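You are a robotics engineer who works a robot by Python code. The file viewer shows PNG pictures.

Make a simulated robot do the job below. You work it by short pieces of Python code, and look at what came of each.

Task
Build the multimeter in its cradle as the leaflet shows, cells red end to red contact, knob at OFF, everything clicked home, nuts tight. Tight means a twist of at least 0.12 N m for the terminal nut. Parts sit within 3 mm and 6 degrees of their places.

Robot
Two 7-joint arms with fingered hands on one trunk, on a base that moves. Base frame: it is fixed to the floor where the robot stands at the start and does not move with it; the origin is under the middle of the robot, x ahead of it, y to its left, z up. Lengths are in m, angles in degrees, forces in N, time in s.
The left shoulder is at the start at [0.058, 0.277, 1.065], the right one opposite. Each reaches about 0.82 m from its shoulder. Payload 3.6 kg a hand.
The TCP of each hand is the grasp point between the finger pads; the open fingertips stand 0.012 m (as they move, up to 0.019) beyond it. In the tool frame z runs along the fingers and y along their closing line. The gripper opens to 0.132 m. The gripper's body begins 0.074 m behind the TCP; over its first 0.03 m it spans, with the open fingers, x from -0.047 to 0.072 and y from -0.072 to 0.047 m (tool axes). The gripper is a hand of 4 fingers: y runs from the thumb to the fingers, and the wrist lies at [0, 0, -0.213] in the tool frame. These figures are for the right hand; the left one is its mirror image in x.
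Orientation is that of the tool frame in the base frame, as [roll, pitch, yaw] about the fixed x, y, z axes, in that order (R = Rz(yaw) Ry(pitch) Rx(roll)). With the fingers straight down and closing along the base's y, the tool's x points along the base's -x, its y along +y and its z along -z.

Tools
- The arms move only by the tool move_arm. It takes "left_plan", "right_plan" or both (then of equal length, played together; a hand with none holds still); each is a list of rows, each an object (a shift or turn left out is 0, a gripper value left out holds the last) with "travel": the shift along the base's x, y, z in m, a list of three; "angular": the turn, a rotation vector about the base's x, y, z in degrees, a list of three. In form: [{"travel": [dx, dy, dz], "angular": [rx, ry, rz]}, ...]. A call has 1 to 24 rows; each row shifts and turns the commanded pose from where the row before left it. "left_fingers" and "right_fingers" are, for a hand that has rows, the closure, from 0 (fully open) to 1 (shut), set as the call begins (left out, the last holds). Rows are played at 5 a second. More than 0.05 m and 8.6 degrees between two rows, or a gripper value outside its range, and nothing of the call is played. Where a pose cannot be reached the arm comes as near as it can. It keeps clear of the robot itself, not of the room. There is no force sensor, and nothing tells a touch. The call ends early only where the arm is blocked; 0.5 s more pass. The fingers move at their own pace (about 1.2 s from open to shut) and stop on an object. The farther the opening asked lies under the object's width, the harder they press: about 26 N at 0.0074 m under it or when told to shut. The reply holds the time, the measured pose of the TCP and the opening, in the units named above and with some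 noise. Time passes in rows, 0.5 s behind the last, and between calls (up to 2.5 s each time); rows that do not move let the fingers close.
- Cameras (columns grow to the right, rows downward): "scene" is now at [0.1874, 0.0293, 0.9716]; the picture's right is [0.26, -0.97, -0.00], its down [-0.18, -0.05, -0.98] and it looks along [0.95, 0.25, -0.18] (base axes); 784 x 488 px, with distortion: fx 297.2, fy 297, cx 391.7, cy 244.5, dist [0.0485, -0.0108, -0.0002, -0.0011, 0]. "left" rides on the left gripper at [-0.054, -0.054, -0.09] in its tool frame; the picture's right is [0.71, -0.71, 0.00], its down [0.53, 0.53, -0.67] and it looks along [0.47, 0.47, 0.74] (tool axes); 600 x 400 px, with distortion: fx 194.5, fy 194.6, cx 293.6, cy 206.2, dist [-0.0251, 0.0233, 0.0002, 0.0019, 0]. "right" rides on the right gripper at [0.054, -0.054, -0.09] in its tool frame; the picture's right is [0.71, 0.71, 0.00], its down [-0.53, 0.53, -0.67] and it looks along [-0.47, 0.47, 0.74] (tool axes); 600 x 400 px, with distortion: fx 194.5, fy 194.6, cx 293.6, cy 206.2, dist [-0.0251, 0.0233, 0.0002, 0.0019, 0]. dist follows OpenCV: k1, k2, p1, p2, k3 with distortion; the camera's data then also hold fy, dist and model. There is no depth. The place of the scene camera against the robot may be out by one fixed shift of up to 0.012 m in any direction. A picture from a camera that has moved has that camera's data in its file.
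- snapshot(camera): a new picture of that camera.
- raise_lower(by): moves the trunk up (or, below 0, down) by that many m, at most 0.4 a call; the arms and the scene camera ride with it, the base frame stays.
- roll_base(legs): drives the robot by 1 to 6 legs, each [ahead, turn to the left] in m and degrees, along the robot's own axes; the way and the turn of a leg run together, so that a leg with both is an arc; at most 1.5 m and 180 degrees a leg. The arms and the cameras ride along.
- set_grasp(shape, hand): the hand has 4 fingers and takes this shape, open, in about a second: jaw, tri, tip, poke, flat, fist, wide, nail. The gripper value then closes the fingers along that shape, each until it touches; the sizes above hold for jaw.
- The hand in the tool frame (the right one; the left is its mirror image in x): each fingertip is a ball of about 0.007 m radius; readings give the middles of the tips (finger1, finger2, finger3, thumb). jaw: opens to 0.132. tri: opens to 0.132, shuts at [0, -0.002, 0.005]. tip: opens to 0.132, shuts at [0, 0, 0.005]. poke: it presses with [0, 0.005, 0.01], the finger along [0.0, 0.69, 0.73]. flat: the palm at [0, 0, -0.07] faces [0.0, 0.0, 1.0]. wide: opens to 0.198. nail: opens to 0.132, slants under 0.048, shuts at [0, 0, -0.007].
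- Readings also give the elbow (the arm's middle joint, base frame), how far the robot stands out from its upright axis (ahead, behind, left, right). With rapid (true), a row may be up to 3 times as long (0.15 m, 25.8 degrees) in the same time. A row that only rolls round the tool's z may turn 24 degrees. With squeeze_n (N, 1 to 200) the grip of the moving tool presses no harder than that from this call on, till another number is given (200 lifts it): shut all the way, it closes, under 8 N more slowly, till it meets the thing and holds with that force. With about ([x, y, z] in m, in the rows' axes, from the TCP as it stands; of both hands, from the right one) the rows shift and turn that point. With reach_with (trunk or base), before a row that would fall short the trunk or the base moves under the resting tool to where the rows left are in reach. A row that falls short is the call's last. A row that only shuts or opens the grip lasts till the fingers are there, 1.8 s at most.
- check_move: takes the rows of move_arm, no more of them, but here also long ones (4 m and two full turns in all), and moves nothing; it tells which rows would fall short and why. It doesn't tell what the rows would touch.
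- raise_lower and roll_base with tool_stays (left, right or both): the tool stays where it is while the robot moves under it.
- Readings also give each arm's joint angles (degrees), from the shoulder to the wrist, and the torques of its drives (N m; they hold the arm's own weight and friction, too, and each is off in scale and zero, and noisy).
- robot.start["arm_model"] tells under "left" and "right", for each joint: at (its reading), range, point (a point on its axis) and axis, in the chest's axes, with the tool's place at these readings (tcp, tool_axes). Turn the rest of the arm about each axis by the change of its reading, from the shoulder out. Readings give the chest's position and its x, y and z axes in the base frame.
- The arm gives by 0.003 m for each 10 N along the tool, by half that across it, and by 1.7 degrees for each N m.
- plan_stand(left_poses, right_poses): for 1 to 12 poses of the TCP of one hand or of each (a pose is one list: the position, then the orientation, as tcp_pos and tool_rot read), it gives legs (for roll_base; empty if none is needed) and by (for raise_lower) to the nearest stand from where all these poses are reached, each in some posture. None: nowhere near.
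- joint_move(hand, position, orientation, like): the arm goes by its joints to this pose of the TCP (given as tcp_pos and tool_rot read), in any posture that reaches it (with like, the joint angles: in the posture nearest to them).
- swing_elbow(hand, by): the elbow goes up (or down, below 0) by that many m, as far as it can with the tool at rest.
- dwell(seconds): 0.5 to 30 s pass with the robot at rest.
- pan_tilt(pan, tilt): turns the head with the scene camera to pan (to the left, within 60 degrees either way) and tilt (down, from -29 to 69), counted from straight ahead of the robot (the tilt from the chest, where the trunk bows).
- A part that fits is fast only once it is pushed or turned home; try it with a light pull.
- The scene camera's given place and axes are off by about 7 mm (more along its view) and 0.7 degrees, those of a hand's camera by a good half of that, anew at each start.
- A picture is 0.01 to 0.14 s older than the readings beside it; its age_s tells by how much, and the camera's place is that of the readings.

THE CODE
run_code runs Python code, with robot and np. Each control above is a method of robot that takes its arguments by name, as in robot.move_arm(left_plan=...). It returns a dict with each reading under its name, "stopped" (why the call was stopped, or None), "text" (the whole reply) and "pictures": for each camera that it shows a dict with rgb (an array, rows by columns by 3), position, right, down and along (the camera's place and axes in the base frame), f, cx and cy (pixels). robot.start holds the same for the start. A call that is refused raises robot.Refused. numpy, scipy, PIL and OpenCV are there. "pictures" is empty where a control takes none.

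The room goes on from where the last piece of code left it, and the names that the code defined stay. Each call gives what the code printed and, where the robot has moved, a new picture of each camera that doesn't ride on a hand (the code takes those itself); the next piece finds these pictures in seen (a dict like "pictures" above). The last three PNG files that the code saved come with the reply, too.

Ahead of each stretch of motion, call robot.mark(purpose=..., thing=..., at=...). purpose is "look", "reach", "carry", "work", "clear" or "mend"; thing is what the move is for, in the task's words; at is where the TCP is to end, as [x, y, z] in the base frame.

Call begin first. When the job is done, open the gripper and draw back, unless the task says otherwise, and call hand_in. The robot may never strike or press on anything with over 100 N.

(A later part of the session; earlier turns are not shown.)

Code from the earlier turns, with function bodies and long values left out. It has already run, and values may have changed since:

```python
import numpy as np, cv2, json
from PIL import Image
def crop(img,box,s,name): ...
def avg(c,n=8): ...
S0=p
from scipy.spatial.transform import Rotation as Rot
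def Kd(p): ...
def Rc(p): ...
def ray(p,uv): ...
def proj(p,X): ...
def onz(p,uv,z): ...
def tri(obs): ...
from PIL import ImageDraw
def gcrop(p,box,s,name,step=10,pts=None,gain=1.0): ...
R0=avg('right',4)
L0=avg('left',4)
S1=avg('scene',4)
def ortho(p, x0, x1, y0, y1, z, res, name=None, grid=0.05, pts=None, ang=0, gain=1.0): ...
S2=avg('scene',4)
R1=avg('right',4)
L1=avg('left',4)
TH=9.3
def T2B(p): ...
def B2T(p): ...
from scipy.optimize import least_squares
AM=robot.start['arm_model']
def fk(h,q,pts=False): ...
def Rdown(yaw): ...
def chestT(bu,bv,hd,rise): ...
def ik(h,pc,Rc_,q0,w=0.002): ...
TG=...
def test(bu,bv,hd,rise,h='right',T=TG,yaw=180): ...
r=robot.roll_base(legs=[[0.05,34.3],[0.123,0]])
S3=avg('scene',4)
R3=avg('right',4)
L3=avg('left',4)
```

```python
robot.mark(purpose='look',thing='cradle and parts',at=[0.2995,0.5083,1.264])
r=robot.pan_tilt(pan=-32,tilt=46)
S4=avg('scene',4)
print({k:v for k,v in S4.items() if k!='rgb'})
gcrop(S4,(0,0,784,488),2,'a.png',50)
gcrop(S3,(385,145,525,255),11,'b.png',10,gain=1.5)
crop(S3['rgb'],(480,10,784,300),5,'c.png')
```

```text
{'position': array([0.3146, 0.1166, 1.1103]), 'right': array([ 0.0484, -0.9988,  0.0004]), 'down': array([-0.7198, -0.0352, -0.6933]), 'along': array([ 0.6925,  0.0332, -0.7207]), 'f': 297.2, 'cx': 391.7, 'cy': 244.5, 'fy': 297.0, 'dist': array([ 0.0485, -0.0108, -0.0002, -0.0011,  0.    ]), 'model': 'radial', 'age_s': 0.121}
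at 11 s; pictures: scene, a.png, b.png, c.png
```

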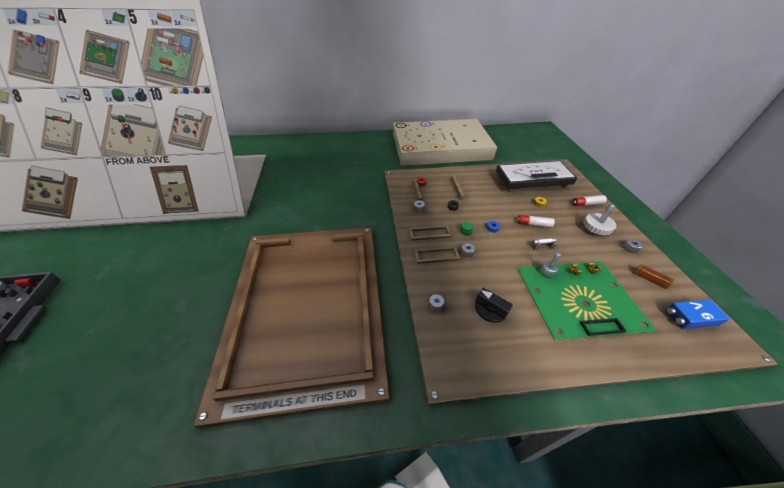

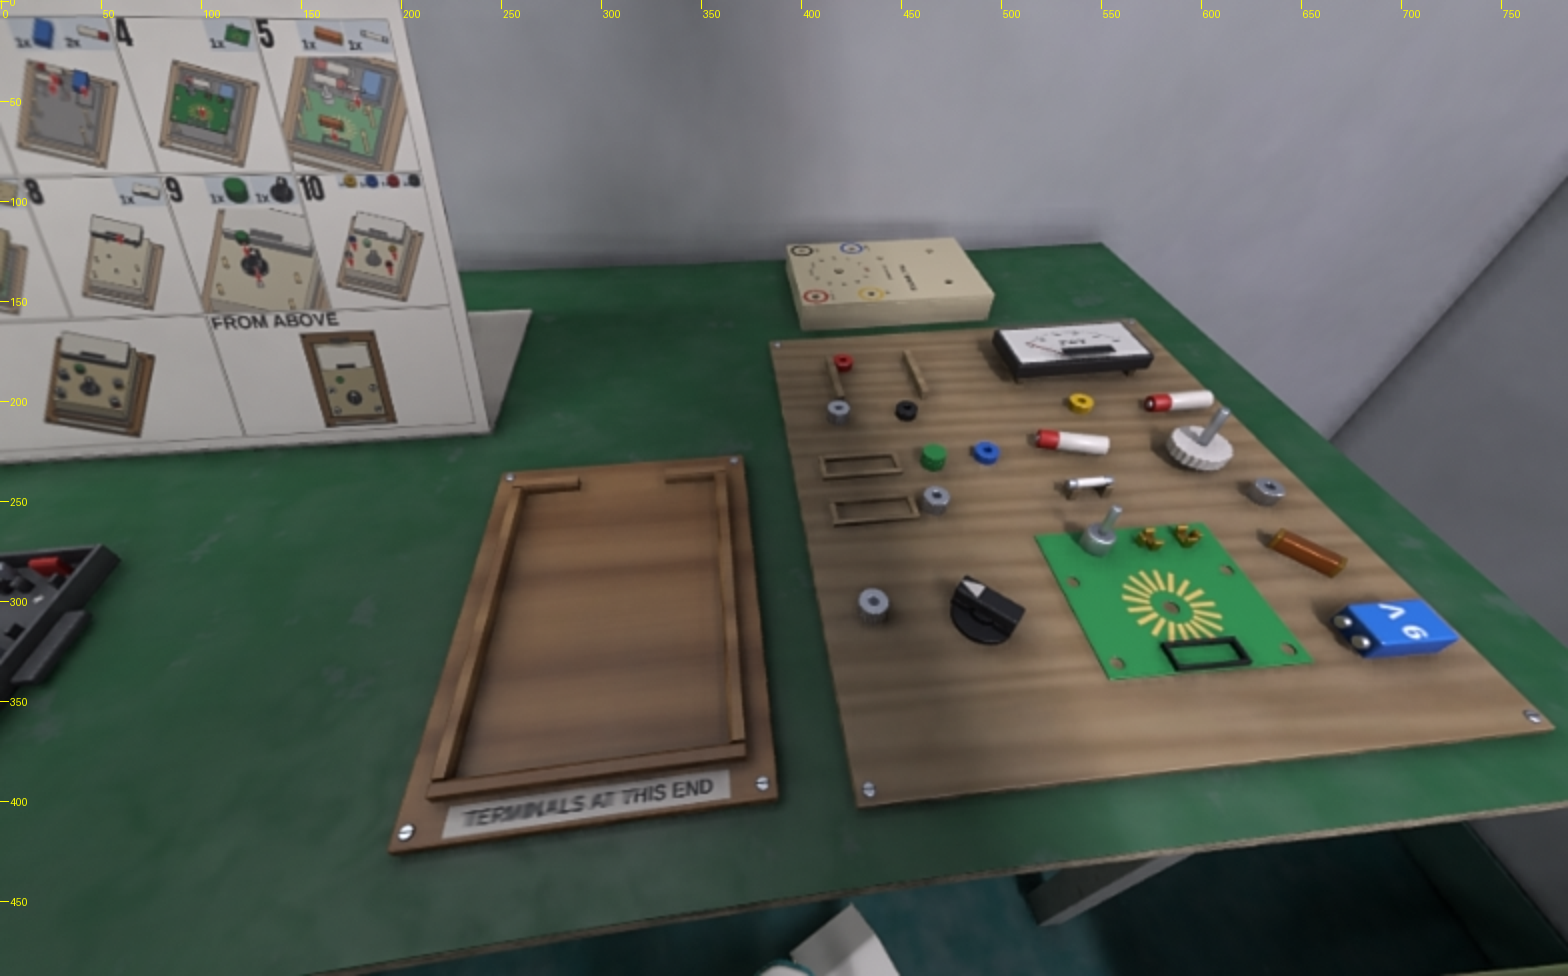

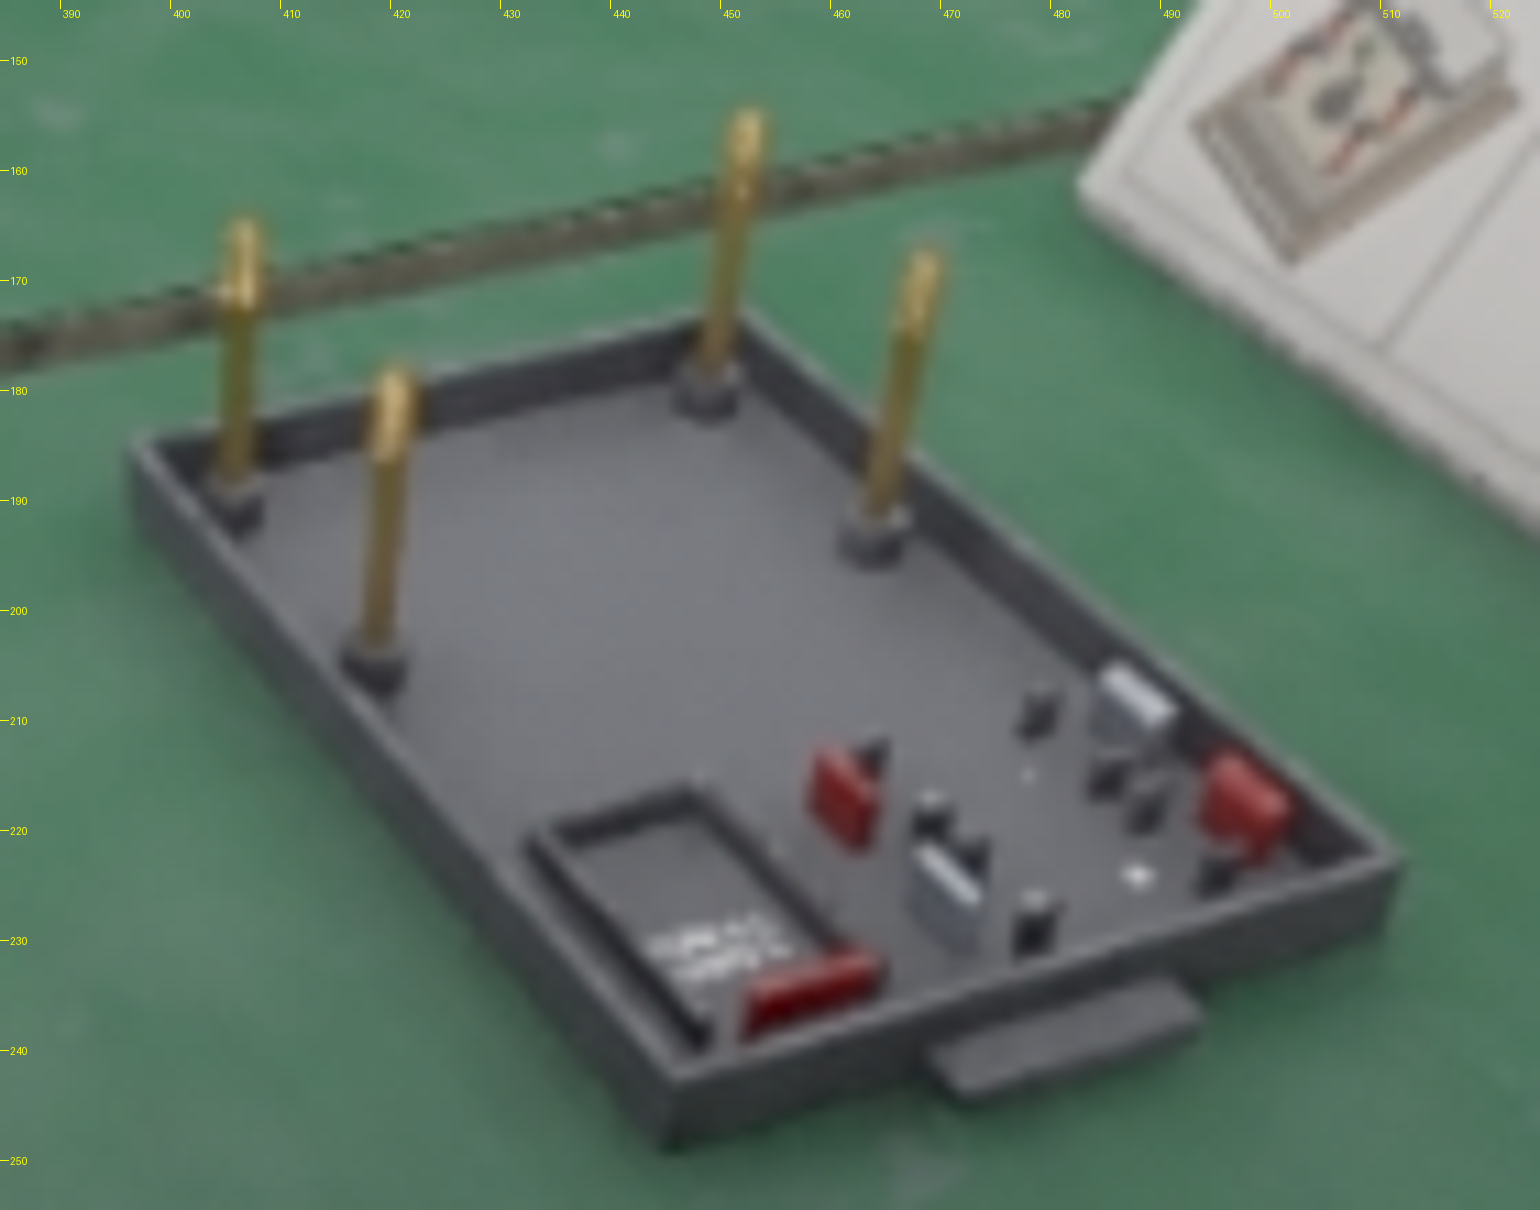

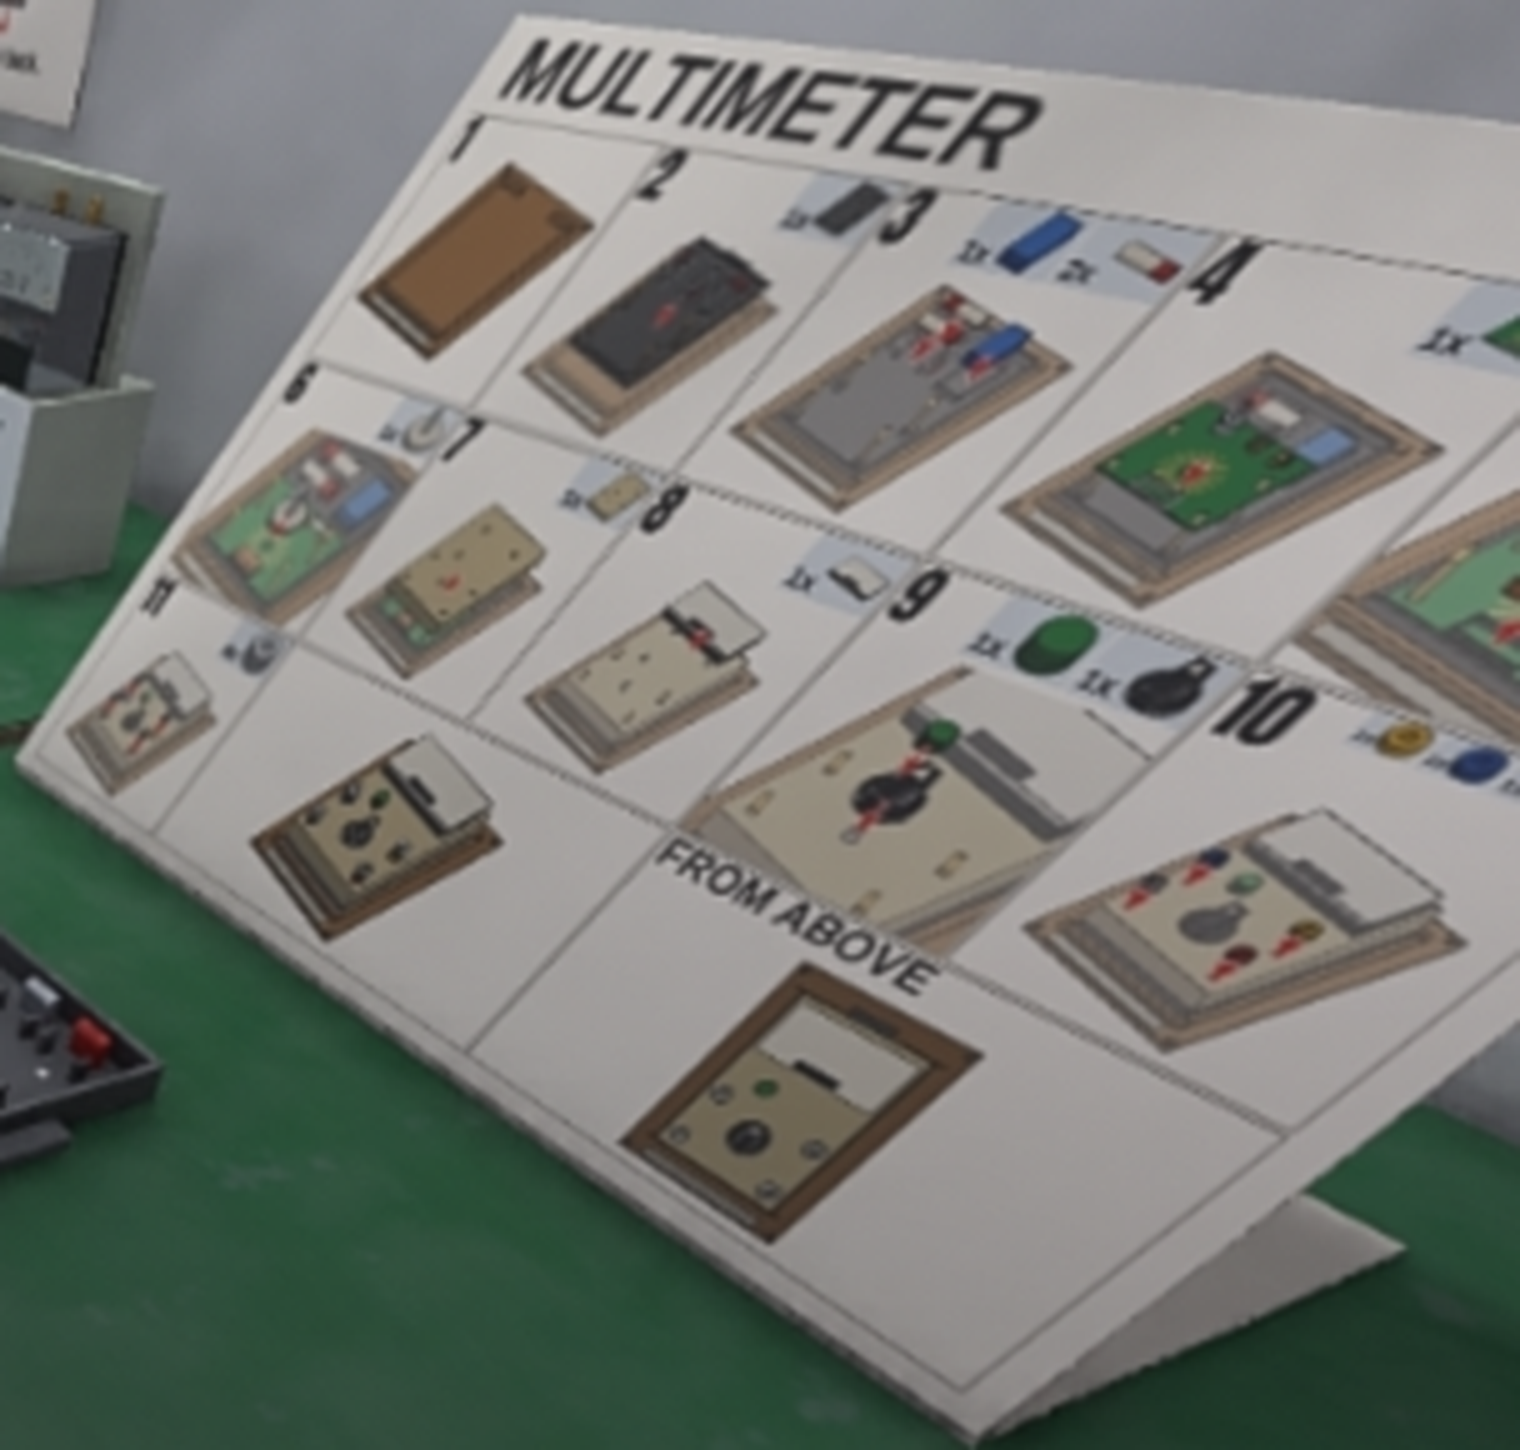

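```python
PICS={}
def addpic(n,p,cam,hd=0.0):
    p=dict(p); p['cam']=cam; p['name']=n; p['hd']=hd; p['position']=np.array(p['position'],float); PICS[n]=p; return p
for n,p in dict(S0=S0,S1=S1,S2=S2).items(): addpic(n,p,'scene',0.2)
for n,p in dict(S3=S3,S4=S4).items(): addpic(n,p,'scene',34.6)
for n,p in dict(R0=R0,R1=R1,R3=R3).items(): addpic(n,p,'right')
for n,p in dict(L0=L0,L1=L1,L3=L3).items(): addpic(n,p,'left')
CAL={'scene':np.zeros(9),'left':np.zeros(6),'right':np.zeros(6)}
PP={}  # per-picture corrections
def cor(p,cal=None,pp=None):
    if isinstance(p,str): p=PICS[p]
    c=CAL[p['cam']] if cal is None else cal
    if pp is None: pp=PP.get(p['name'],np.zeros(6))
    R=Rc(p); q=dict(p)
    pos=p['position']+R@c[3:6]+pp[3:]
    if p['cam']=='scene': pos=pos+Rot.from_euler('z',p['hd'],degrees=True).apply(c[6:9])
    R=Rot.from_rotvec(pp[:3]).as_matrix()@R@Rot.from_rotvec(c[:3]).as_matrix()
    q['position']=pos;q['right'],q['down'],q['along']=R.T; return q
def patch(p,X,half,res):
    # top view round X (base frame), table axes: up=+u,left=+v
    n=int(round(half/res)); g=np.arange(n,-n-1,-1)*res
    U,V=np.meshgrid(g,g,indexing='ij')
    P=np.array(X)+T2B(np.c_[U.ravel(),V.ravel(),0*U.ravel()])
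    uv=proj(p,P).astype(np.float32).reshape(U.shape+(2,))
    return cv2.remap(p['rgb'],uv[...,0],uv[...,1],cv2.INTER_CUBIC)
LM={}
for k,uv,z in [('cNL',(202.4,415.7),.808),('cNR',(380.6,391.2),.808),('cFL',(254.3,238.3),.808),('cFR',(366.6,230.1),.808),('bNL',(433.7,394.6),.807),('bNR',(765.8,357.6),.807),('bFL',(388,172.3),.807),
   ('pC',(585.2,303.2),.808),('pNL',(558.2,330.8),.808),('pNR',(643.7,323.8),.808),('pFL',(536.2,290.3),.808),('pFR',(613,284.3),.808),('covR',(407.4,147.5),.833),('covY',(435,146.3),.833),('covB',(424.8,123.5),.833),('covK',(400.5,124.8),.833)]:
    LM[k]=onz(cor('S4'),uv,z)
def sheet(lms,pics,name,half=0.015,res=0.0003,gain=1.2):
    n=2*int(round(half/res))+1
    im=Image.new('RGB',(n*len(lms)+30,n*len(pics)+14)); d=ImageDraw.Draw(im)
    for j,k in enumerate(lms):
        d.text((30+j*n+5,0),k)
        for i,pn in enumerate(pics):
            a=patch(cor(pn),LM[k],half,res); a=np.clip(255*(a/255.)**(1/gain),0,255).astype(np.uint8)
            im.paste(Image.fromarray(a),(30+j*n,14+i*n)); d.text((0,14+i*n+n//2),pn)
            x,y=30+j*n+n//2,14+i*n+n//2; d.line([x-3,y,x+3,y],fill=(255,0,255)); d.line([x,y-3,x,y+3],fill=(255,0,255))
    im.save(name)
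sheet(list(LM),list(PICS),'a.png')
```

```text
at 11 s; pictures: a.png
```

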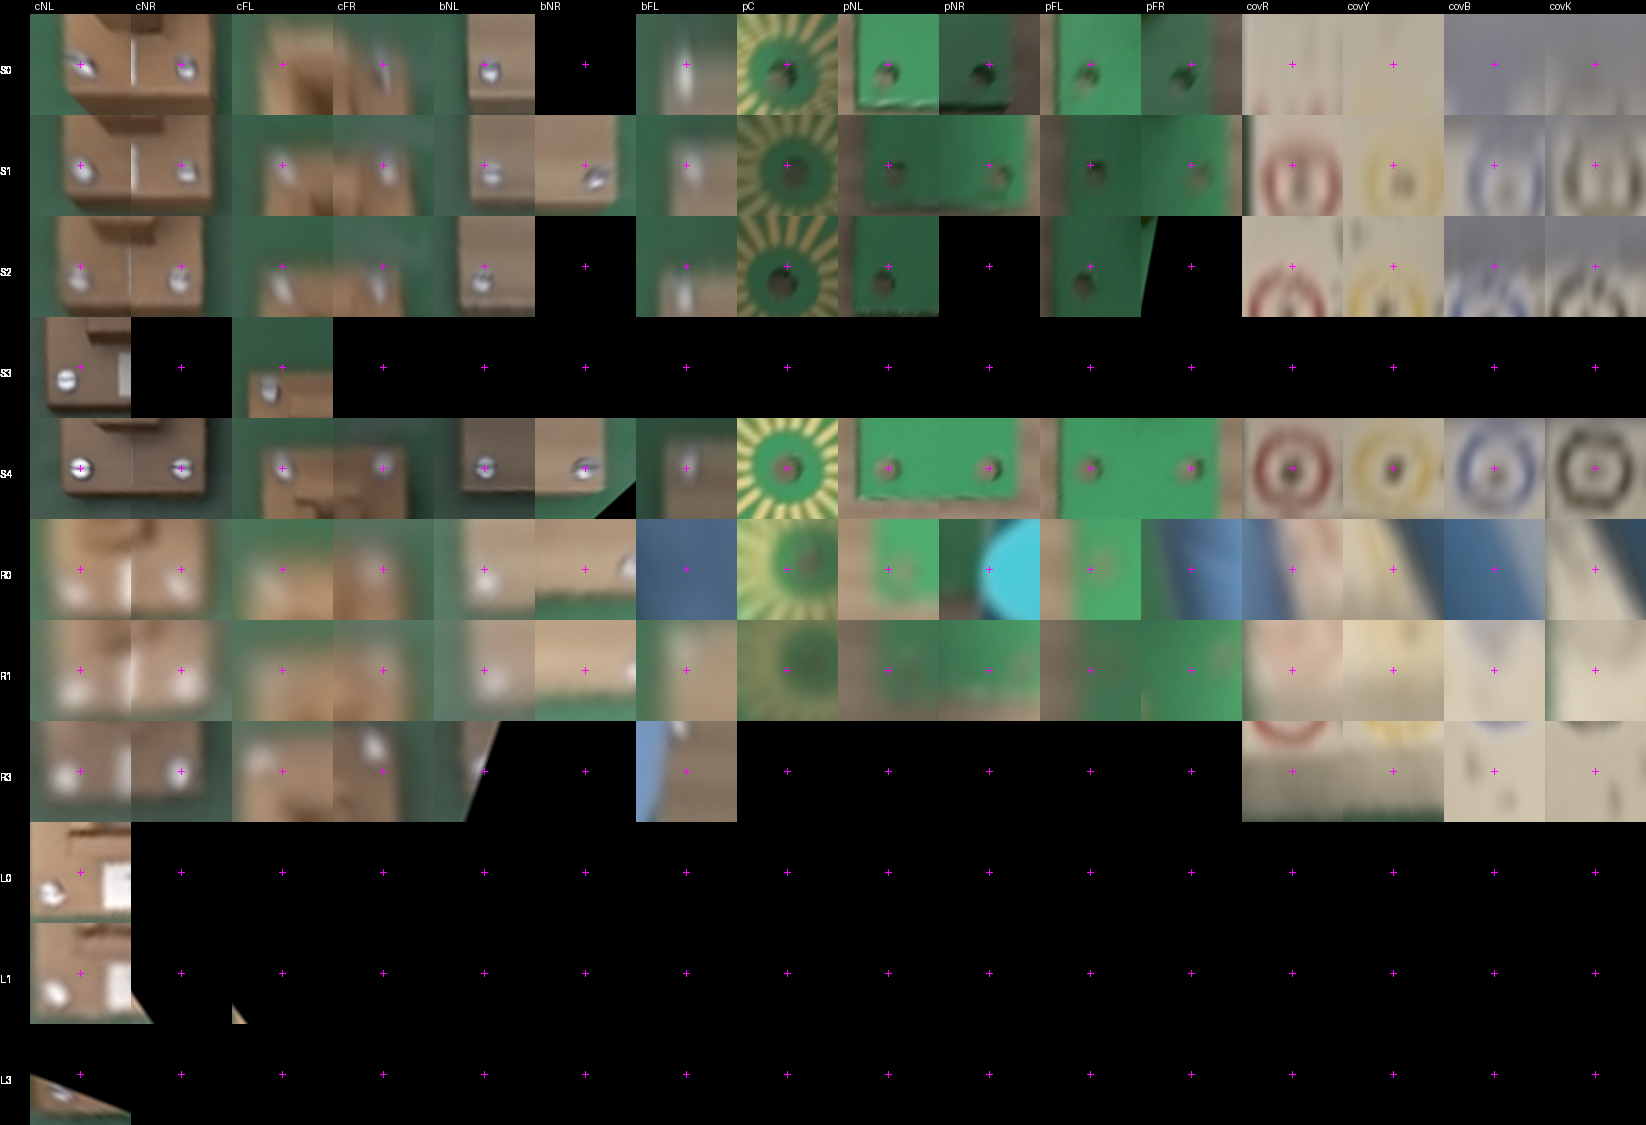

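```python
OBS={}
def addobs(k,pn,uv,sig=0.4):
    OBS.setdefault(k,{})[pn]=(np.array(uv,float),sig)
def sheetobs(lms,pics,pts,half=0.015,res=0.0003,sig=0.4):
    n=2*int(round(half/res))+1
    for x,y in pts:
        j=int((x-30)//n); i=int((y-14)//n)
        dv=-(x-30-j*n-n//2)*res; du=-(y-14-i*n-n//2)*res
        addobs(lms[j],pics[i],proj(cor(pics[i]),LM[lms[j]]+T2B([du,dv,0])),sig)
def zp(box,s,x,y): return (box[0]+x/s-0.5,box[1]+y/s-0.5)
lms=list(LM);pics=list(PICS)
sheetobs(lms,pics,[(81,66),(186,69),(384,70),(490,73),(685,72),(781,77),(886,76),(983,77),(1087,77),(1183,79),
(82,171),(186,173),(286,169),(388,171),(491,175),(596,179),(691,169),(795,174),(894,175),(999,177),(1096,174),(1200,176),(1300,186),(1403,184),(1505,190),(1603,186),
(78,281),(179,283),(281,290),(378,289),(482,284),(685,295),(782,284),(883,284),(1084,286),(1287,310),(1386,308),(66,380),(269,390),
(80,468),(181,468),(283,467),(383,465),(485,467),(585,468),(688,466),(788,467),(888,468),(989,468),(1089,468),(1190,468),(1292,471),(1393,470),(1496,473),(1594,469),
(73,594),(179,587),(378,566),(485,583),(631,568),(811,561),(903,572),(1104,564),(73,694),(185,686),(493,681),(64,779),(179,774),(258,762),(374,748),(50,893),(56,993)])
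for k,a,b in [('kA',(243,222),(371,133)),('kB',(393,373),(483,172)),('kC',(749,113),(595,41)),('kD',(925,256),(703,73)),('k1',(130,445),(354,274)),('k2',(738,303),(632,143)),('k3',(1405,855),(1003,265)),('k4',(672,1080),(756,418)),('k4b',(668,1152),(755,458))]:
    addobs(k,'S3',zp((385,145),11,*a),0.6); addobs(k,'S2',zp((180,120),6,*b),0.6)
for k,uv in dict(covR=(108.8,62.8),covY=(82,31),covB=(49.2,48.8),covK=(79.7,78.3)).items(): addobs(k,'R3',uv,0.6)
for k in OBS:
    if k not in LM: LM[k]=tri([(cor(pn),o[0]) for pn,o in OBS[k].items()])[0]
from scipy.sparse import lil_matrix
FIX={}   # landmark -> (xyz, sigma3)
def BA(verbose=True,sp=0.0005,sr=0.0012):
    ks=[k for k in OBS if len(OBS[k])>=2 or k in FIX]; pn=sorted({n for k in ks for n in OBS[k]})
    off={'scene':0,'left':9,'right':15}; o1=21; o2=o1+6*len(pn)
    x0=np.r_[CAL['scene'],CAL['left'],CAL['right'],np.concatenate([PP.get(n,np.zeros(6)) for n in pn]),np.concatenate([LM[k] for k in ks])]
    by={n:[(i,OBS[k][n]) for i,k in enumerate(ks) if n in OBS[k]] for n in pn}
    sc=np.r_[[.008]*3,[.004,.004,.006],[.005]*3,[.005]*3,[.003]*3,[.005]*3,[.003]*3]
    spp=np.tile([sr]*3+[sp]*3,len(pn))
    fx=[(i,FIX[k]) for i,k in enumerate(ks) if k in FIX]
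    def f(x,det=False):
        X=x[o2:].reshape(-1,3); out=[];D={}
        for j,n in enumerate(pn):
            c=PICS[n]['cam']; p=cor(n,x[off[c]:off[c]+(9 if c=='scene' else 6)],x[o1+6*j:o1+6*j+6])
            idx=[i for i,_ in by[n]]; e=proj(p,X[idx])-np.array([o[0] for _,o in by[n]])
            D[n]=(idx,e); e=e/np.array([o[1] for _,o in by[n]])[:,None]
            m=np.linalg.norm(e,axis=1,keepdims=True)+1e-9; e=e*np.where(m>2,np.sqrt(np.maximum(4*m-4,0))/m,1)
            out.append(e.ravel())
        if det: return D
        return np.concatenate(out+[x[:21]/sc,x[o1:o2]/spp]+[(X[i]-a)/s for i,(a,s) in fx])
    m=len(f(x0)); Sp=lil_matrix((m,len(x0)),dtype=int); r_=0
    for j,n in enumerate(pn):
        c=PICS[n]['cam']
        for i,_ in by[n]:
            Sp[r_:r_+2,off[c]:off[c]+(9 if c=='scene' else 6)]=1; Sp[r_:r_+2,o1+6*j:o1+6*j+6]=1; Sp[r_:r_+2,o2+3*i:o2+3*i+3]=1; r_+=2
    for i in range(o2): Sp[r_+i,i]=1
    r_+=o2
    for i,_ in fx:
        for a in range(3): Sp[r_,o2+3*i+a]=1; r_+=1
    from scipy.optimize._numdiff import approx_derivative,group_columns
    Sp=Sp.tocsc(); g=group_columns(Sp); x=x0.copy()
    for it in range(12):
        J=approx_derivative(f,x,method='2-point',abs_step=1e-6,sparsity=(Sp,g)); H=(J.T@J).toarray()+1e-2*np.eye(len(x))
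        dx=-np.linalg.solve(H,J.T@f(x)); x=x+dx
        if np.abs(dx).max()<2e-5: break
    cov=np.sqrt(np.diag(np.linalg.inv(H)))
    CAL['scene']=x[:9];CAL['left']=x[9:15];CAL['right']=x[15:21]
    for j,n in enumerate(pn): PP[n]=x[o1+6*j:o1+6*j+6]
    for i,k in enumerate(ks): LM[k]=x[o2+3*i:o2+3*i+3]
    D=f(x,True)
    if verbose:
        for c in CAL: print(c,'rot deg',np.degrees(CAL[c][:3]).round(2),'mm',(CAL[c][3:]*1000).round(1),'+-',np.degrees(cov[off[c]:off[c]+3]).round(2),(cov[off[c]+3:off[c]+6]*1000).round(1))
        for n in pn:
            idx,e=D[n]; mm=np.linalg.norm(e,axis=1)
            if verbose>1 or verbose is True: print(n,len(idx),'rms %.2f'%np.sqrt((mm**2).mean()),'worst',ks[idx[mm.argmax()]],mm.max().round(1),'pp',np.degrees(PP[n][:3]).round(2),(PP[n][3:]*1000).round(1))
    return D
BA();
for k in LM: print(k,B2T(LM[k]))
l2=['kA','kB','kC','kD','k1','k2','k3','k4','covR','covY','covB','covK','bFL','bNR','bNL'];p2=['S0','S1','S2','S3','R1','R3','L1','L3','L0']
sheet(l2,p2,'a.png',gain=1.5)
```

```text
scene rot deg [ 0.21  0.07 -0.51] mm [-2.4 -0.9 -6.4 -0.5  0.8  2.5] +- [0.16 0.13 0.13] [0.9 1.4 1. ]
left rot deg [ 0.05 -0.07 -0.04] mm [-0.5 -3.7 -1.5] +- [0.21 0.24 0.26] [1.9 2.2 2.8]
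right rot deg [-0.14  0.11  0.26] mm [-2.3  1.2  0.5] +- [0.16 0.16 0.16] [1.9 2.2 2.3]
L0 1 rms 0.24 worst cNL 0.2 pp [-0.02 -0.02 -0.  ] [ 0.2 -0.2 -0.1]
L1 1 rms 0.21 worst cNL 0.2 pp [ 0.03  0.01 -0.  ] [-0.1  0.1  0. ]
R0 8 rms 0.31 worst pC 0.5 pp [ 0.04 -0.04 -0.  ] [0.3 0.1 0.1]
R1 3 rms 0.22 worst cNL 0.3 pp [ 0.04 -0.03 -0.01] [0.1 0.2 0.1]
R3 8 rms 0.24 worst cFL 0.5 pp [-0.1   0.03  0.  ] [-0.1 -0.4 -0.2]
S0 10 rms 0.19 worst pC 0.4 pp [ 0.01  0.01 -0.02] [-0.1  0.1  0.2]
S1 16 rms 0.16 worst pNL 0.3 pp [-0.02  0.01 -0.01] [-0.1 -0.3 -0.2]
S2 20 rms 0.33 worst k4 0.9 pp [-0.01  0.01  0.02] [-0.3 -0.3  0.2]
S3 11 rms 0.35 worst k4 0.8 pp [ 0.03 -0.01 -0.03] [ 0.1  0.5 -0.1]
S4 16 rms 0.14 worst pC 0.4 pp [ 0.01 -0.01  0.05] [ 0.   0.2 -0. ]
cNL [0.4243 0.2274 0.8092]
cNR [0.4261 0.0652 0.8087]
cFL [0.6542 0.23   0.81  ]
cFR [0.6577 0.068  0.8089]
bNL [0.4188 0.014  0.8064]
bNR [ 0.4229 -0.3373  0.8062]
bFL [0.8113 0.0191 0.8098]
pC [ 0.5022 -0.1886  0.8082]
pNL [ 0.4701 -0.1382  0.8083]
pNR [ 0.47   -0.2385  0.808 ]
pFL [ 0.5253 -0.1384  0.8084]
pFR [ 0.5252 -0.2385  0.8083]
covR [ 0.8637 -0.0236  0.8293]
covY [ 0.8634 -0.0786  0.8293]
covB [ 0.9653 -0.078   0.8289]
covK [ 0.9625 -0.0224  0.83  ]
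kA [0.4883 0.6231 0.8677]
kB [0.4893 0.5683 0.8678]
kC [0.5894 0.6285 0.867 ]
kD [0.5833 0.5645 0.8714]
k1 [0.482  0.6544 0.8096]
k2 [0.6068 0.6463 0.8174]
k3 [0.6167 0.4619 0.8126]
k4 [0.4781 0.4486 0.8216]
k4b [0.4809 0.4532 0.8038]
at 11 s; pictures: a.png
```

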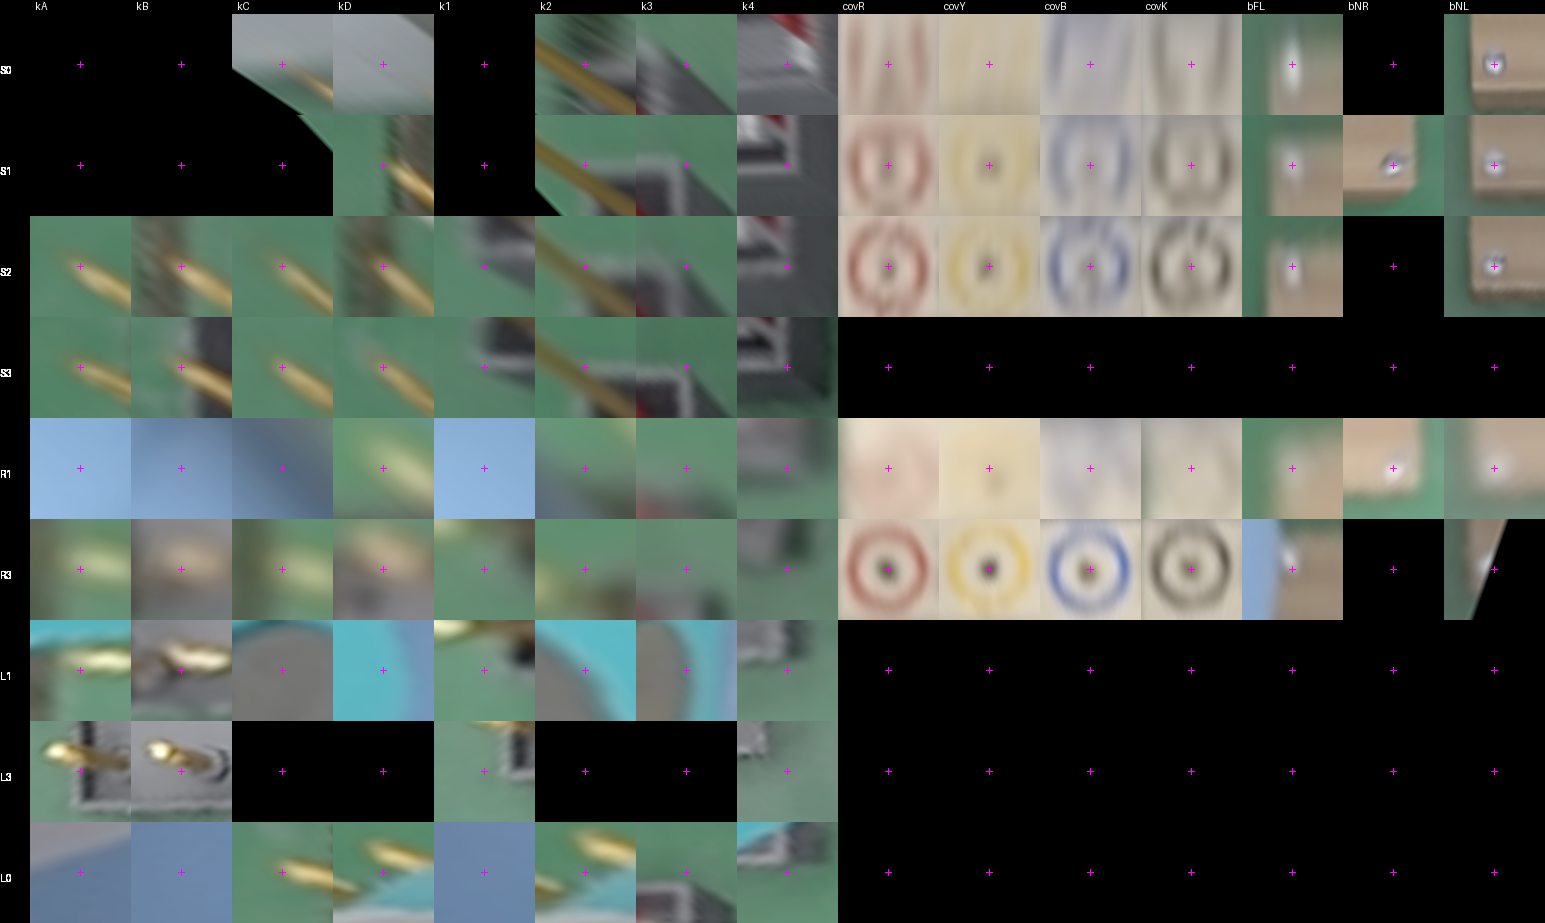

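```python
sheetobs(l2,p2,[(57,750),(160,750),(510,776),(765,755),(782,658),(80,659),(178,656),(702,888),(783,863),(290,872),(377,852),(684,168),(797,170),(1393,468),(887,570),(989,569),(1089,571),(1191,570)],sig=0.6)
BA(verbose=1);
for k in LM: print(k,B2T(LM[k]))
ortho(cor('S3'),0.45,0.65,0.42,0.68,0.815,0.00025,'a.png',0.01,ang=TH,gain=1.5)
ortho(cor('S4'),0.41,0.68,0.04,0.25,0.816,0.00025,'b.png',0.01,ang=TH,gain=1.3)
ortho(cor('S4'),0.41,0.68,0.04,0.25,0.808,0.00025,'c.png',0.01,ang=TH,gain=1.3)
```

```text
scene rot deg [ 0.15  0.07 -0.49] mm [-2.4 -1.5 -6.5 -0.6  1.4  1.9] +- [0.14 0.12 0.11] [0.8 1.3 1. ]
left rot deg [-0.04 -0.06 -0.05] mm [-0.5 -3.1 -2. ] +- [0.18 0.19 0.18] [1.8 2.1 2. ]
right rot deg [-0.14  0.12  0.28] mm [-1.7  1.2  1.1] +- [0.16 0.16 0.15] [1.8 2.  2. ]
cNL [0.4241 0.228  0.809 ]
cNR [0.4258 0.0659 0.8086]
cFL [0.6537 0.2305 0.8098]
cFR [0.6572 0.0687 0.8085]
bNL [0.4184 0.0147 0.8063]
bNR [ 0.4225 -0.3362  0.806 ]
bFL [0.8107 0.0198 0.8093]
pC [ 0.5018 -0.1877  0.808 ]
pNL [ 0.4697 -0.1374  0.8081]
pNR [ 0.4695 -0.2375  0.8078]
pFL [ 0.5248 -0.1376  0.8082]
pFR [ 0.5247 -0.2375  0.8081]
covR [ 0.8625 -0.0228  0.8289]
covY [ 0.863  -0.0779  0.8286]
covB [ 0.9643 -0.0772  0.8283]
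covK [ 0.9624 -0.0218  0.8291]
kA [0.4931 0.6324 0.8624]
kB [0.4942 0.5767 0.8626]
kC [0.5903 0.6304 0.8656]
kD [0.5929 0.5773 0.8642]
k1 [0.4781 0.6461 0.8138]
k2 [0.6088 0.6496 0.815 ]
k3 [0.6107 0.4571 0.8161]
k4 [0.4819 0.4548 0.816 ]
k4b [0.4814 0.4546 0.8025]
at 11 s; pictures: a.png, b.png, c.png
```

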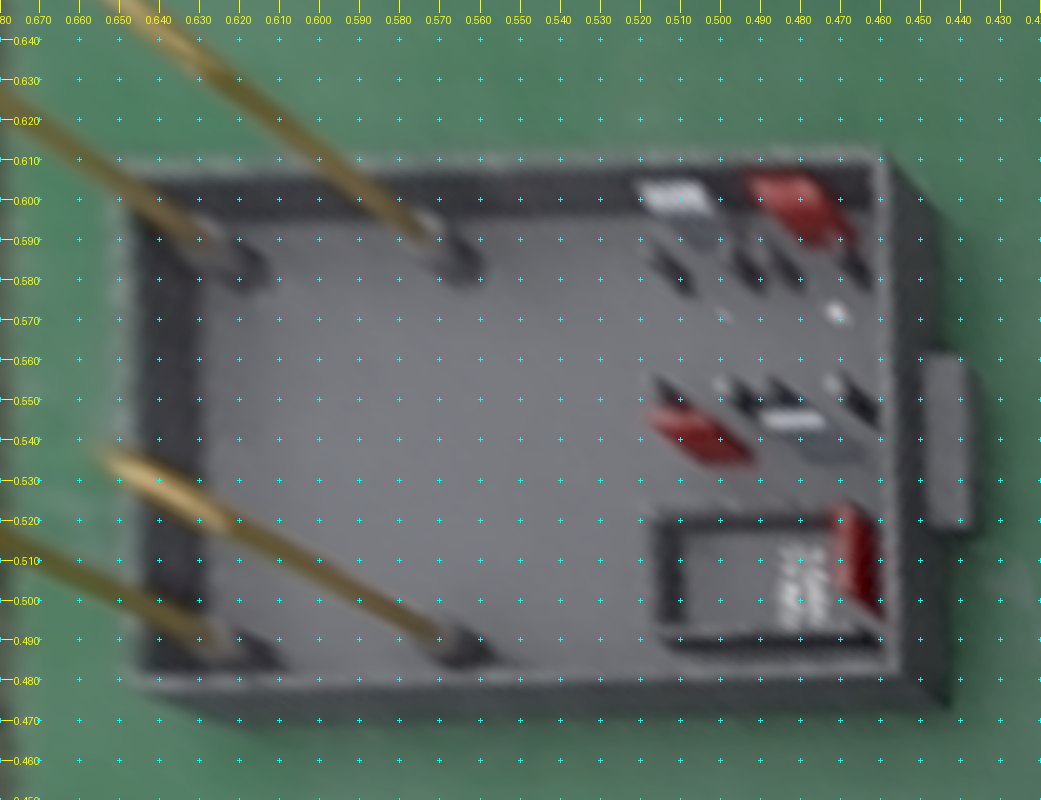

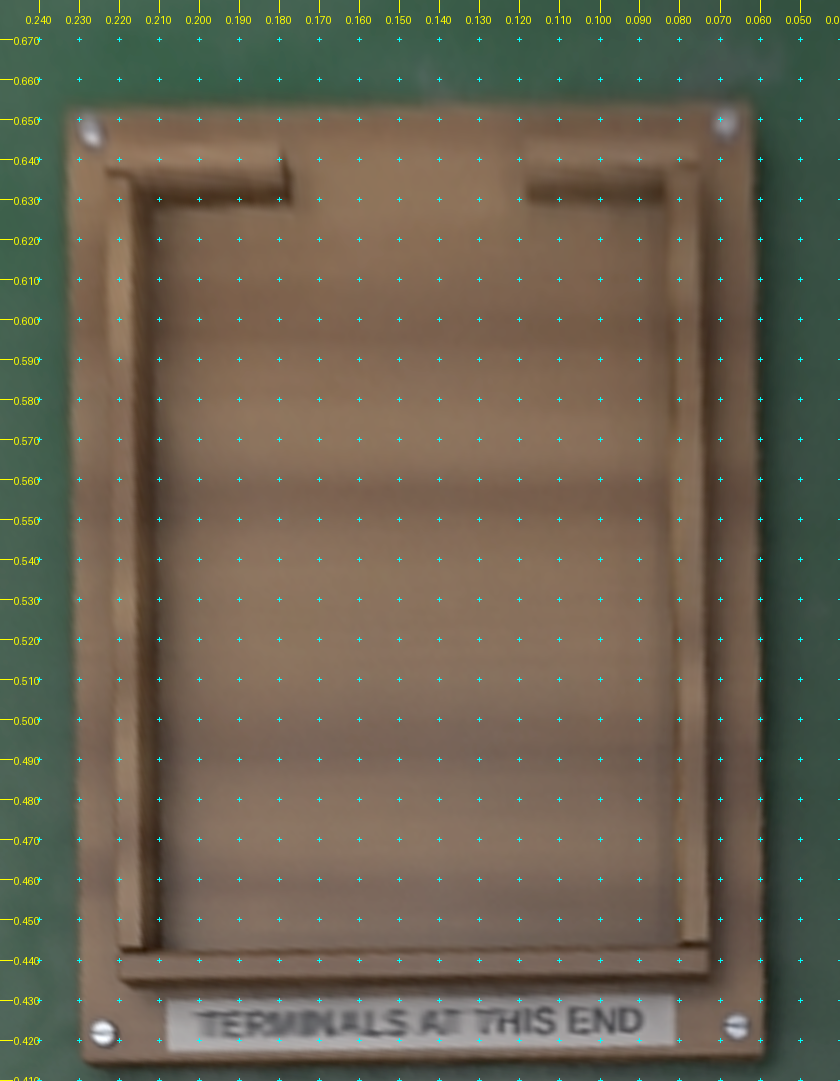

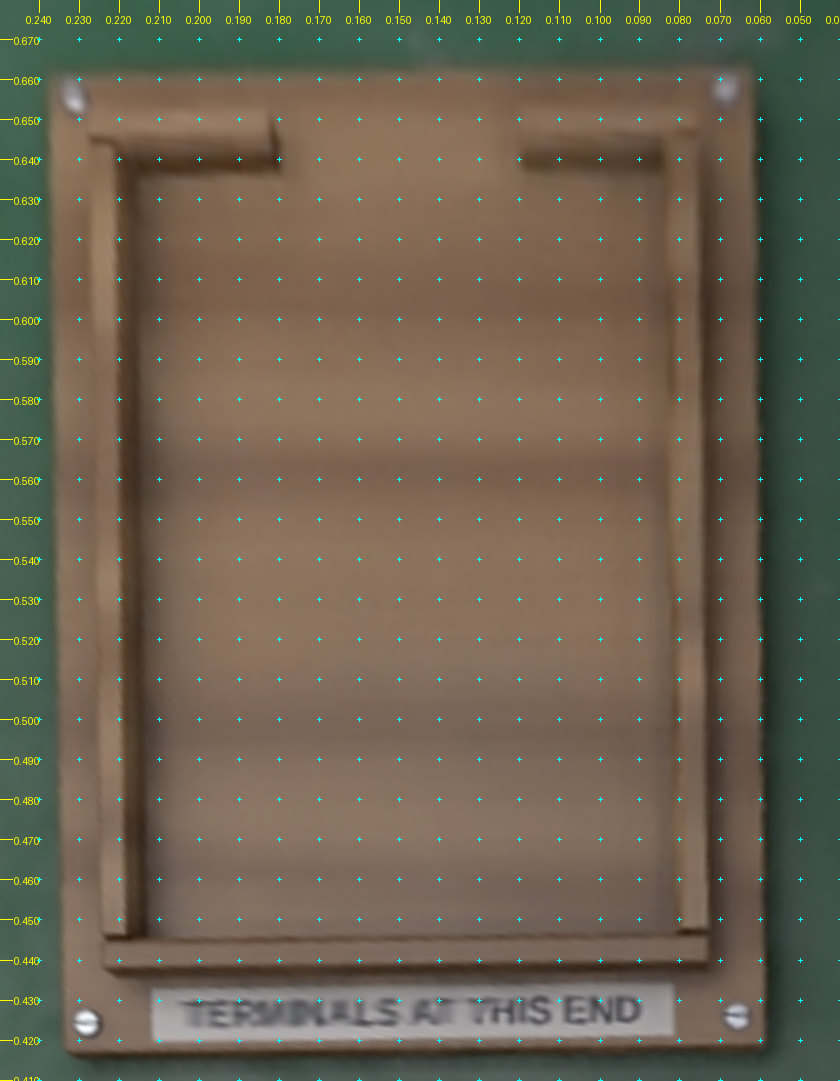

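```python
from scipy.spatial.transform import Slerp
from scipy.interpolate import PchipInterpolator
RzT=Rot.from_euler('z',TH,degrees=True).as_matrix()
def Rtool(yawT,tilt=None):
    R=RzT@Rdown(yawT)
    if tilt is not None: R=Rot.from_rotvec(T2B(tilt),degrees=True).as_matrix()@R
    return R
def meas(r,h): return np.array(r[h+'_tcp_pos']),Rot.from_euler('xyz',r[h+'_tool_rot'],degrees=True).as_matrix()
def yawof(R):
    x=RzT.T@R[:,0]; return np.degrees(np.arctan2(x[1],x[0]))
LAST=r; CMD={h:meas(r,h) for h in('left','right')}; LOG=[]
def plan(h,wps,vmax=0.04,wmax=8.0,ease=True,n=None,start=None):
    # wps: list of (posT or None, dyaw or R or None); smooth rows through them
    p0,R0=start or CMD[h]; P=[p0];RR=[R0];rv=[]
    for p,o in wps:
        P.append(P[-1] if p is None else T2B(p))
        if o is None: v=np.zeros(3)
        elif np.isscalar(o): v=np.array([0,0,np.radians(o)])
        else: v=Rot.from_matrix(o@RR[-1].T).as_rotvec()
        rv.append(v); RR.append(Rot.from_rotvec(v).as_matrix()@RR[-1])
    P=np.array(P); c=[max(np.linalg.norm(P[i+1]-P[i])/vmax,np.degrees(np.linalg.norm(rv[i]))/wmax,1e-3) for i in range(len(rv))]
    s=np.r_[0,np.cumsum(c)]; sp=PchipInterpolator(s,P,axis=0) if len(P)>2 else (lambda t:P[0]+np.outer(t/s[-1],P[1]-P[0]))
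    N=n or max(1,int(np.ceil(s[-1]-1e-6))+(2 if ease and s[-1]>2 else 0))
    while True:
        w=np.ones(N)
        if ease and N>=4: w[0]=w[-1]=0.35; w[1]=w[-2]=0.75
        t=np.r_[0,np.cumsum(w)]/w.sum()*s[-1]; X=sp(t); RM=[]
        for ti in t:
            i=min(np.searchsorted(s,ti,side='right')-1,len(rv)-1); RM.append(Rot.from_rotvec(rv[i]*(ti-s[i])/c[i]).as_matrix()@RR[i])
        rows=[dict(travel=(X[i+1]-X[i]).tolist(),angular=Rot.from_matrix(RM[i+1]@RM[i].T).as_rotvec(degrees=True).tolist()) for i in range(N)]
        if max(np.linalg.norm(q['travel']) for q in rows)<0.0495 and max(np.linalg.norm(q['angular']) for q in rows)<max(8.55,wmax+.5): break
        N+=1
    return rows
Z=dict(travel=[0,0,0],angular=[0,0,0])
def applyrows(pose,rows):
    p,R=pose
    for q in rows: p=p+np.array(q.get('travel',[0,0,0])); R=Rot.from_rotvec(q.get('angular',[0,0,0]),degrees=True).as_matrix()@R
    return p,R
def show(r,h):
    p,R=meas(r,h); e=B2T(p-CMD[h][0])*1000; er=B2T(Rot.from_matrix(R@CMD[h][1].T).as_rotvec(degrees=True))
    print(f"t{r['t']} {h} T{B2T(p)} yaw {yawof(R):.1f} err mm {e.round(1)} deg {er.round(2)} open {r[h+'_opening']} stop {r['stopped']}\n   q {r[h+'_joint angles']} tq {r[h+'_joint torques']}")
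    return e
def play(rows,fingers=None,quiet=False,**kw):
    # rows: {hand: rows}
    global LAST
    N=max(len(v) for v in rows.values()); fingers=fingers or {}
    rows={h:list(v)+[Z]*(N-len(v)) for h,v in rows.items()}
    for a in range(0,N,24):
        args={h+'_plan':v[a:a+24] for h,v in rows.items()}
        if a==0: args.update({h+'_fingers':float(f) for h,f in fingers.items() if f is not None})
        r=robot.move_arm(**args,**kw); LAST=r
        for h,v in rows.items(): CMD[h]=applyrows(CMD[h],v[a:a+24])
        LOG.append(({h:CMD[h] for h in rows},{k:v for k,v in r.items() if k!='pictures'}))
        if r['stopped']: print('STOPPED',r['stopped']); print(r['text'][:600]); break
    if not quiet:
        for h in rows: show(r,h)
    return r
def go(h,wps,f=None,vmax=0.04,wmax=8.0,n=None,ease=True,**kw):
    return play({h:plan(h,wps,vmax,wmax,ease,n)},{h:f},**kw)
def chk(h,wps,**kw):
    rows=[];p,R=CMD[h]
    for q,o in wps:
        d=np.zeros(3) if q is None else T2B(q)-p
        v=np.zeros(3) if o is None else (np.array([0,0,o]) if np.isscalar(o) else Rot.from_matrix(o@R.T).as_rotvec(degrees=True))
        rows.append(dict(travel=d.tolist(),angular=[float(a) for a in v])); p,R=applyrows((p,R),rows[-1:])
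    print(robot.check_move(**{h+'_plan':rows},**kw)['text'])
def mark(purpose,thing,pT): robot.mark(purpose=purpose,thing=thing,at=[round(float(a),4) for a in T2B(pT)])
def snap(c,name,n=3):
    return addpic(name,avg(c,n),c,LAST['robot x, y, heading'][2])
def cur(h): return B2T(CMD[h][0])
mark('reach','back case',[0.5453,0.552,0.817])
r=robot.set_grasp(shape='tip',hand='left'); LAST=r; print(r['text'])
print(yawof(CMD['left'][1]))
y0=yawof(CMD['left'][1])%360
chk('left',[([0.5453,0.552,0.92],270.9-y0),([0.5453,0.552,0.817],None),([0.5453,0.552,0.87],None),([0.54,0.148,0.87],89.8),([0.54,0.148,0.825],None)])
chk('left',[([0.5453,0.552,0.92],90.9-y0),([0.5453,0.552,0.817],None),([0.5453,0.552,0.87],None),([0.54,0.148,0.87],89.8),([0.54,0.148,0.825],None)])
Image.fromarray(avg('left',2)['rgb']).resize((1200,800)).save('a.png')
```

```text
t: 12.1
left_tcp_pos: [0.2977, 0.5088, 1.2635]
left_tool_rot: [-180.0, -0.1, -145.3]
left_opening: 0.132
left_shape: tip
left_fingertips: [[-0.0948, 0.0002, -0.0081], [-0.0001, 0.0724, 0.005], [0.0945, 0.0003, -0.0077], [0.0002, -0.0729, 0.0056]]
left_joint angles: [86.1, 71.5, -43.6, 111.2, -65.3, 115.1, -23.2]
left_joint torques: [10.91, 2.75, 4.09, -0.63, -0.16, 0.12, -0.02]
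left_elbow: [0.069, 0.6253, 1.3453]
right_tcp_pos: [0.4091, 0.2131, 1.3378]
right_tool_rot: [180.0, -0.1, -145.3]
right_opening: 0.1319
right_shape: jaw
right_fingertips: [[0.0721, 0.0002, 0.0054], [0.0007, 0.0718, 0.0051], [-0.0718, 0.0, 0.0047], [-0.0003, -0.0727, 0.0052]]
right_joint angles: [112.0, 29.5, -45.8, 95.5, 119.8, -115.1, 12.9]
right_joint torques: [10.39, 5.57, 5.9, -1.12, -0.08, 0.2, 0.25]
right_elbow: [0.5805, 0.0209, 1.415]
trunk travel left (down, up): [-0.525, 0.151]
robot x, y, heading: [0.1582, 0.0683, 34.6]
stands out: [0.472, 0.26, 0.577, 0.352]
chest position: [0.1594, 0.0695, 1.2474]
chest axes: [[0.8222, 0.5692, -0.0074], [-0.5692, 0.8222, 0.0], [0.0061, 0.0042, 1.0]]
head pan, tilt: [-31.9, 46.1]
-154.60000000000002
every row is in reach
left fingertips at the last pose, as now bent (base frame): [[0.416, 0.217, 0.834], [0.523, 0.162, 0.821], [0.604, 0.25, 0.834], [0.497, 0.305, 0.821]]
left hand would fall short: row 2, 3 (row 2: joint 7 at its end (1 is at the shoulder); short by 0.075 m and 0.0 degrees; another posture of the arm reaches the last pose; with reach_with the robot looks for a place from which the rows are in reach)
left fingertips at the last pose, as now bent (base frame): [[0.604, 0.25, 0.834], [0.497, 0.305, 0.821], [0.417, 0.217, 0.834], [0.523, 0.162, 0.821]]
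at 12 s; pictures: scene, a.png
```

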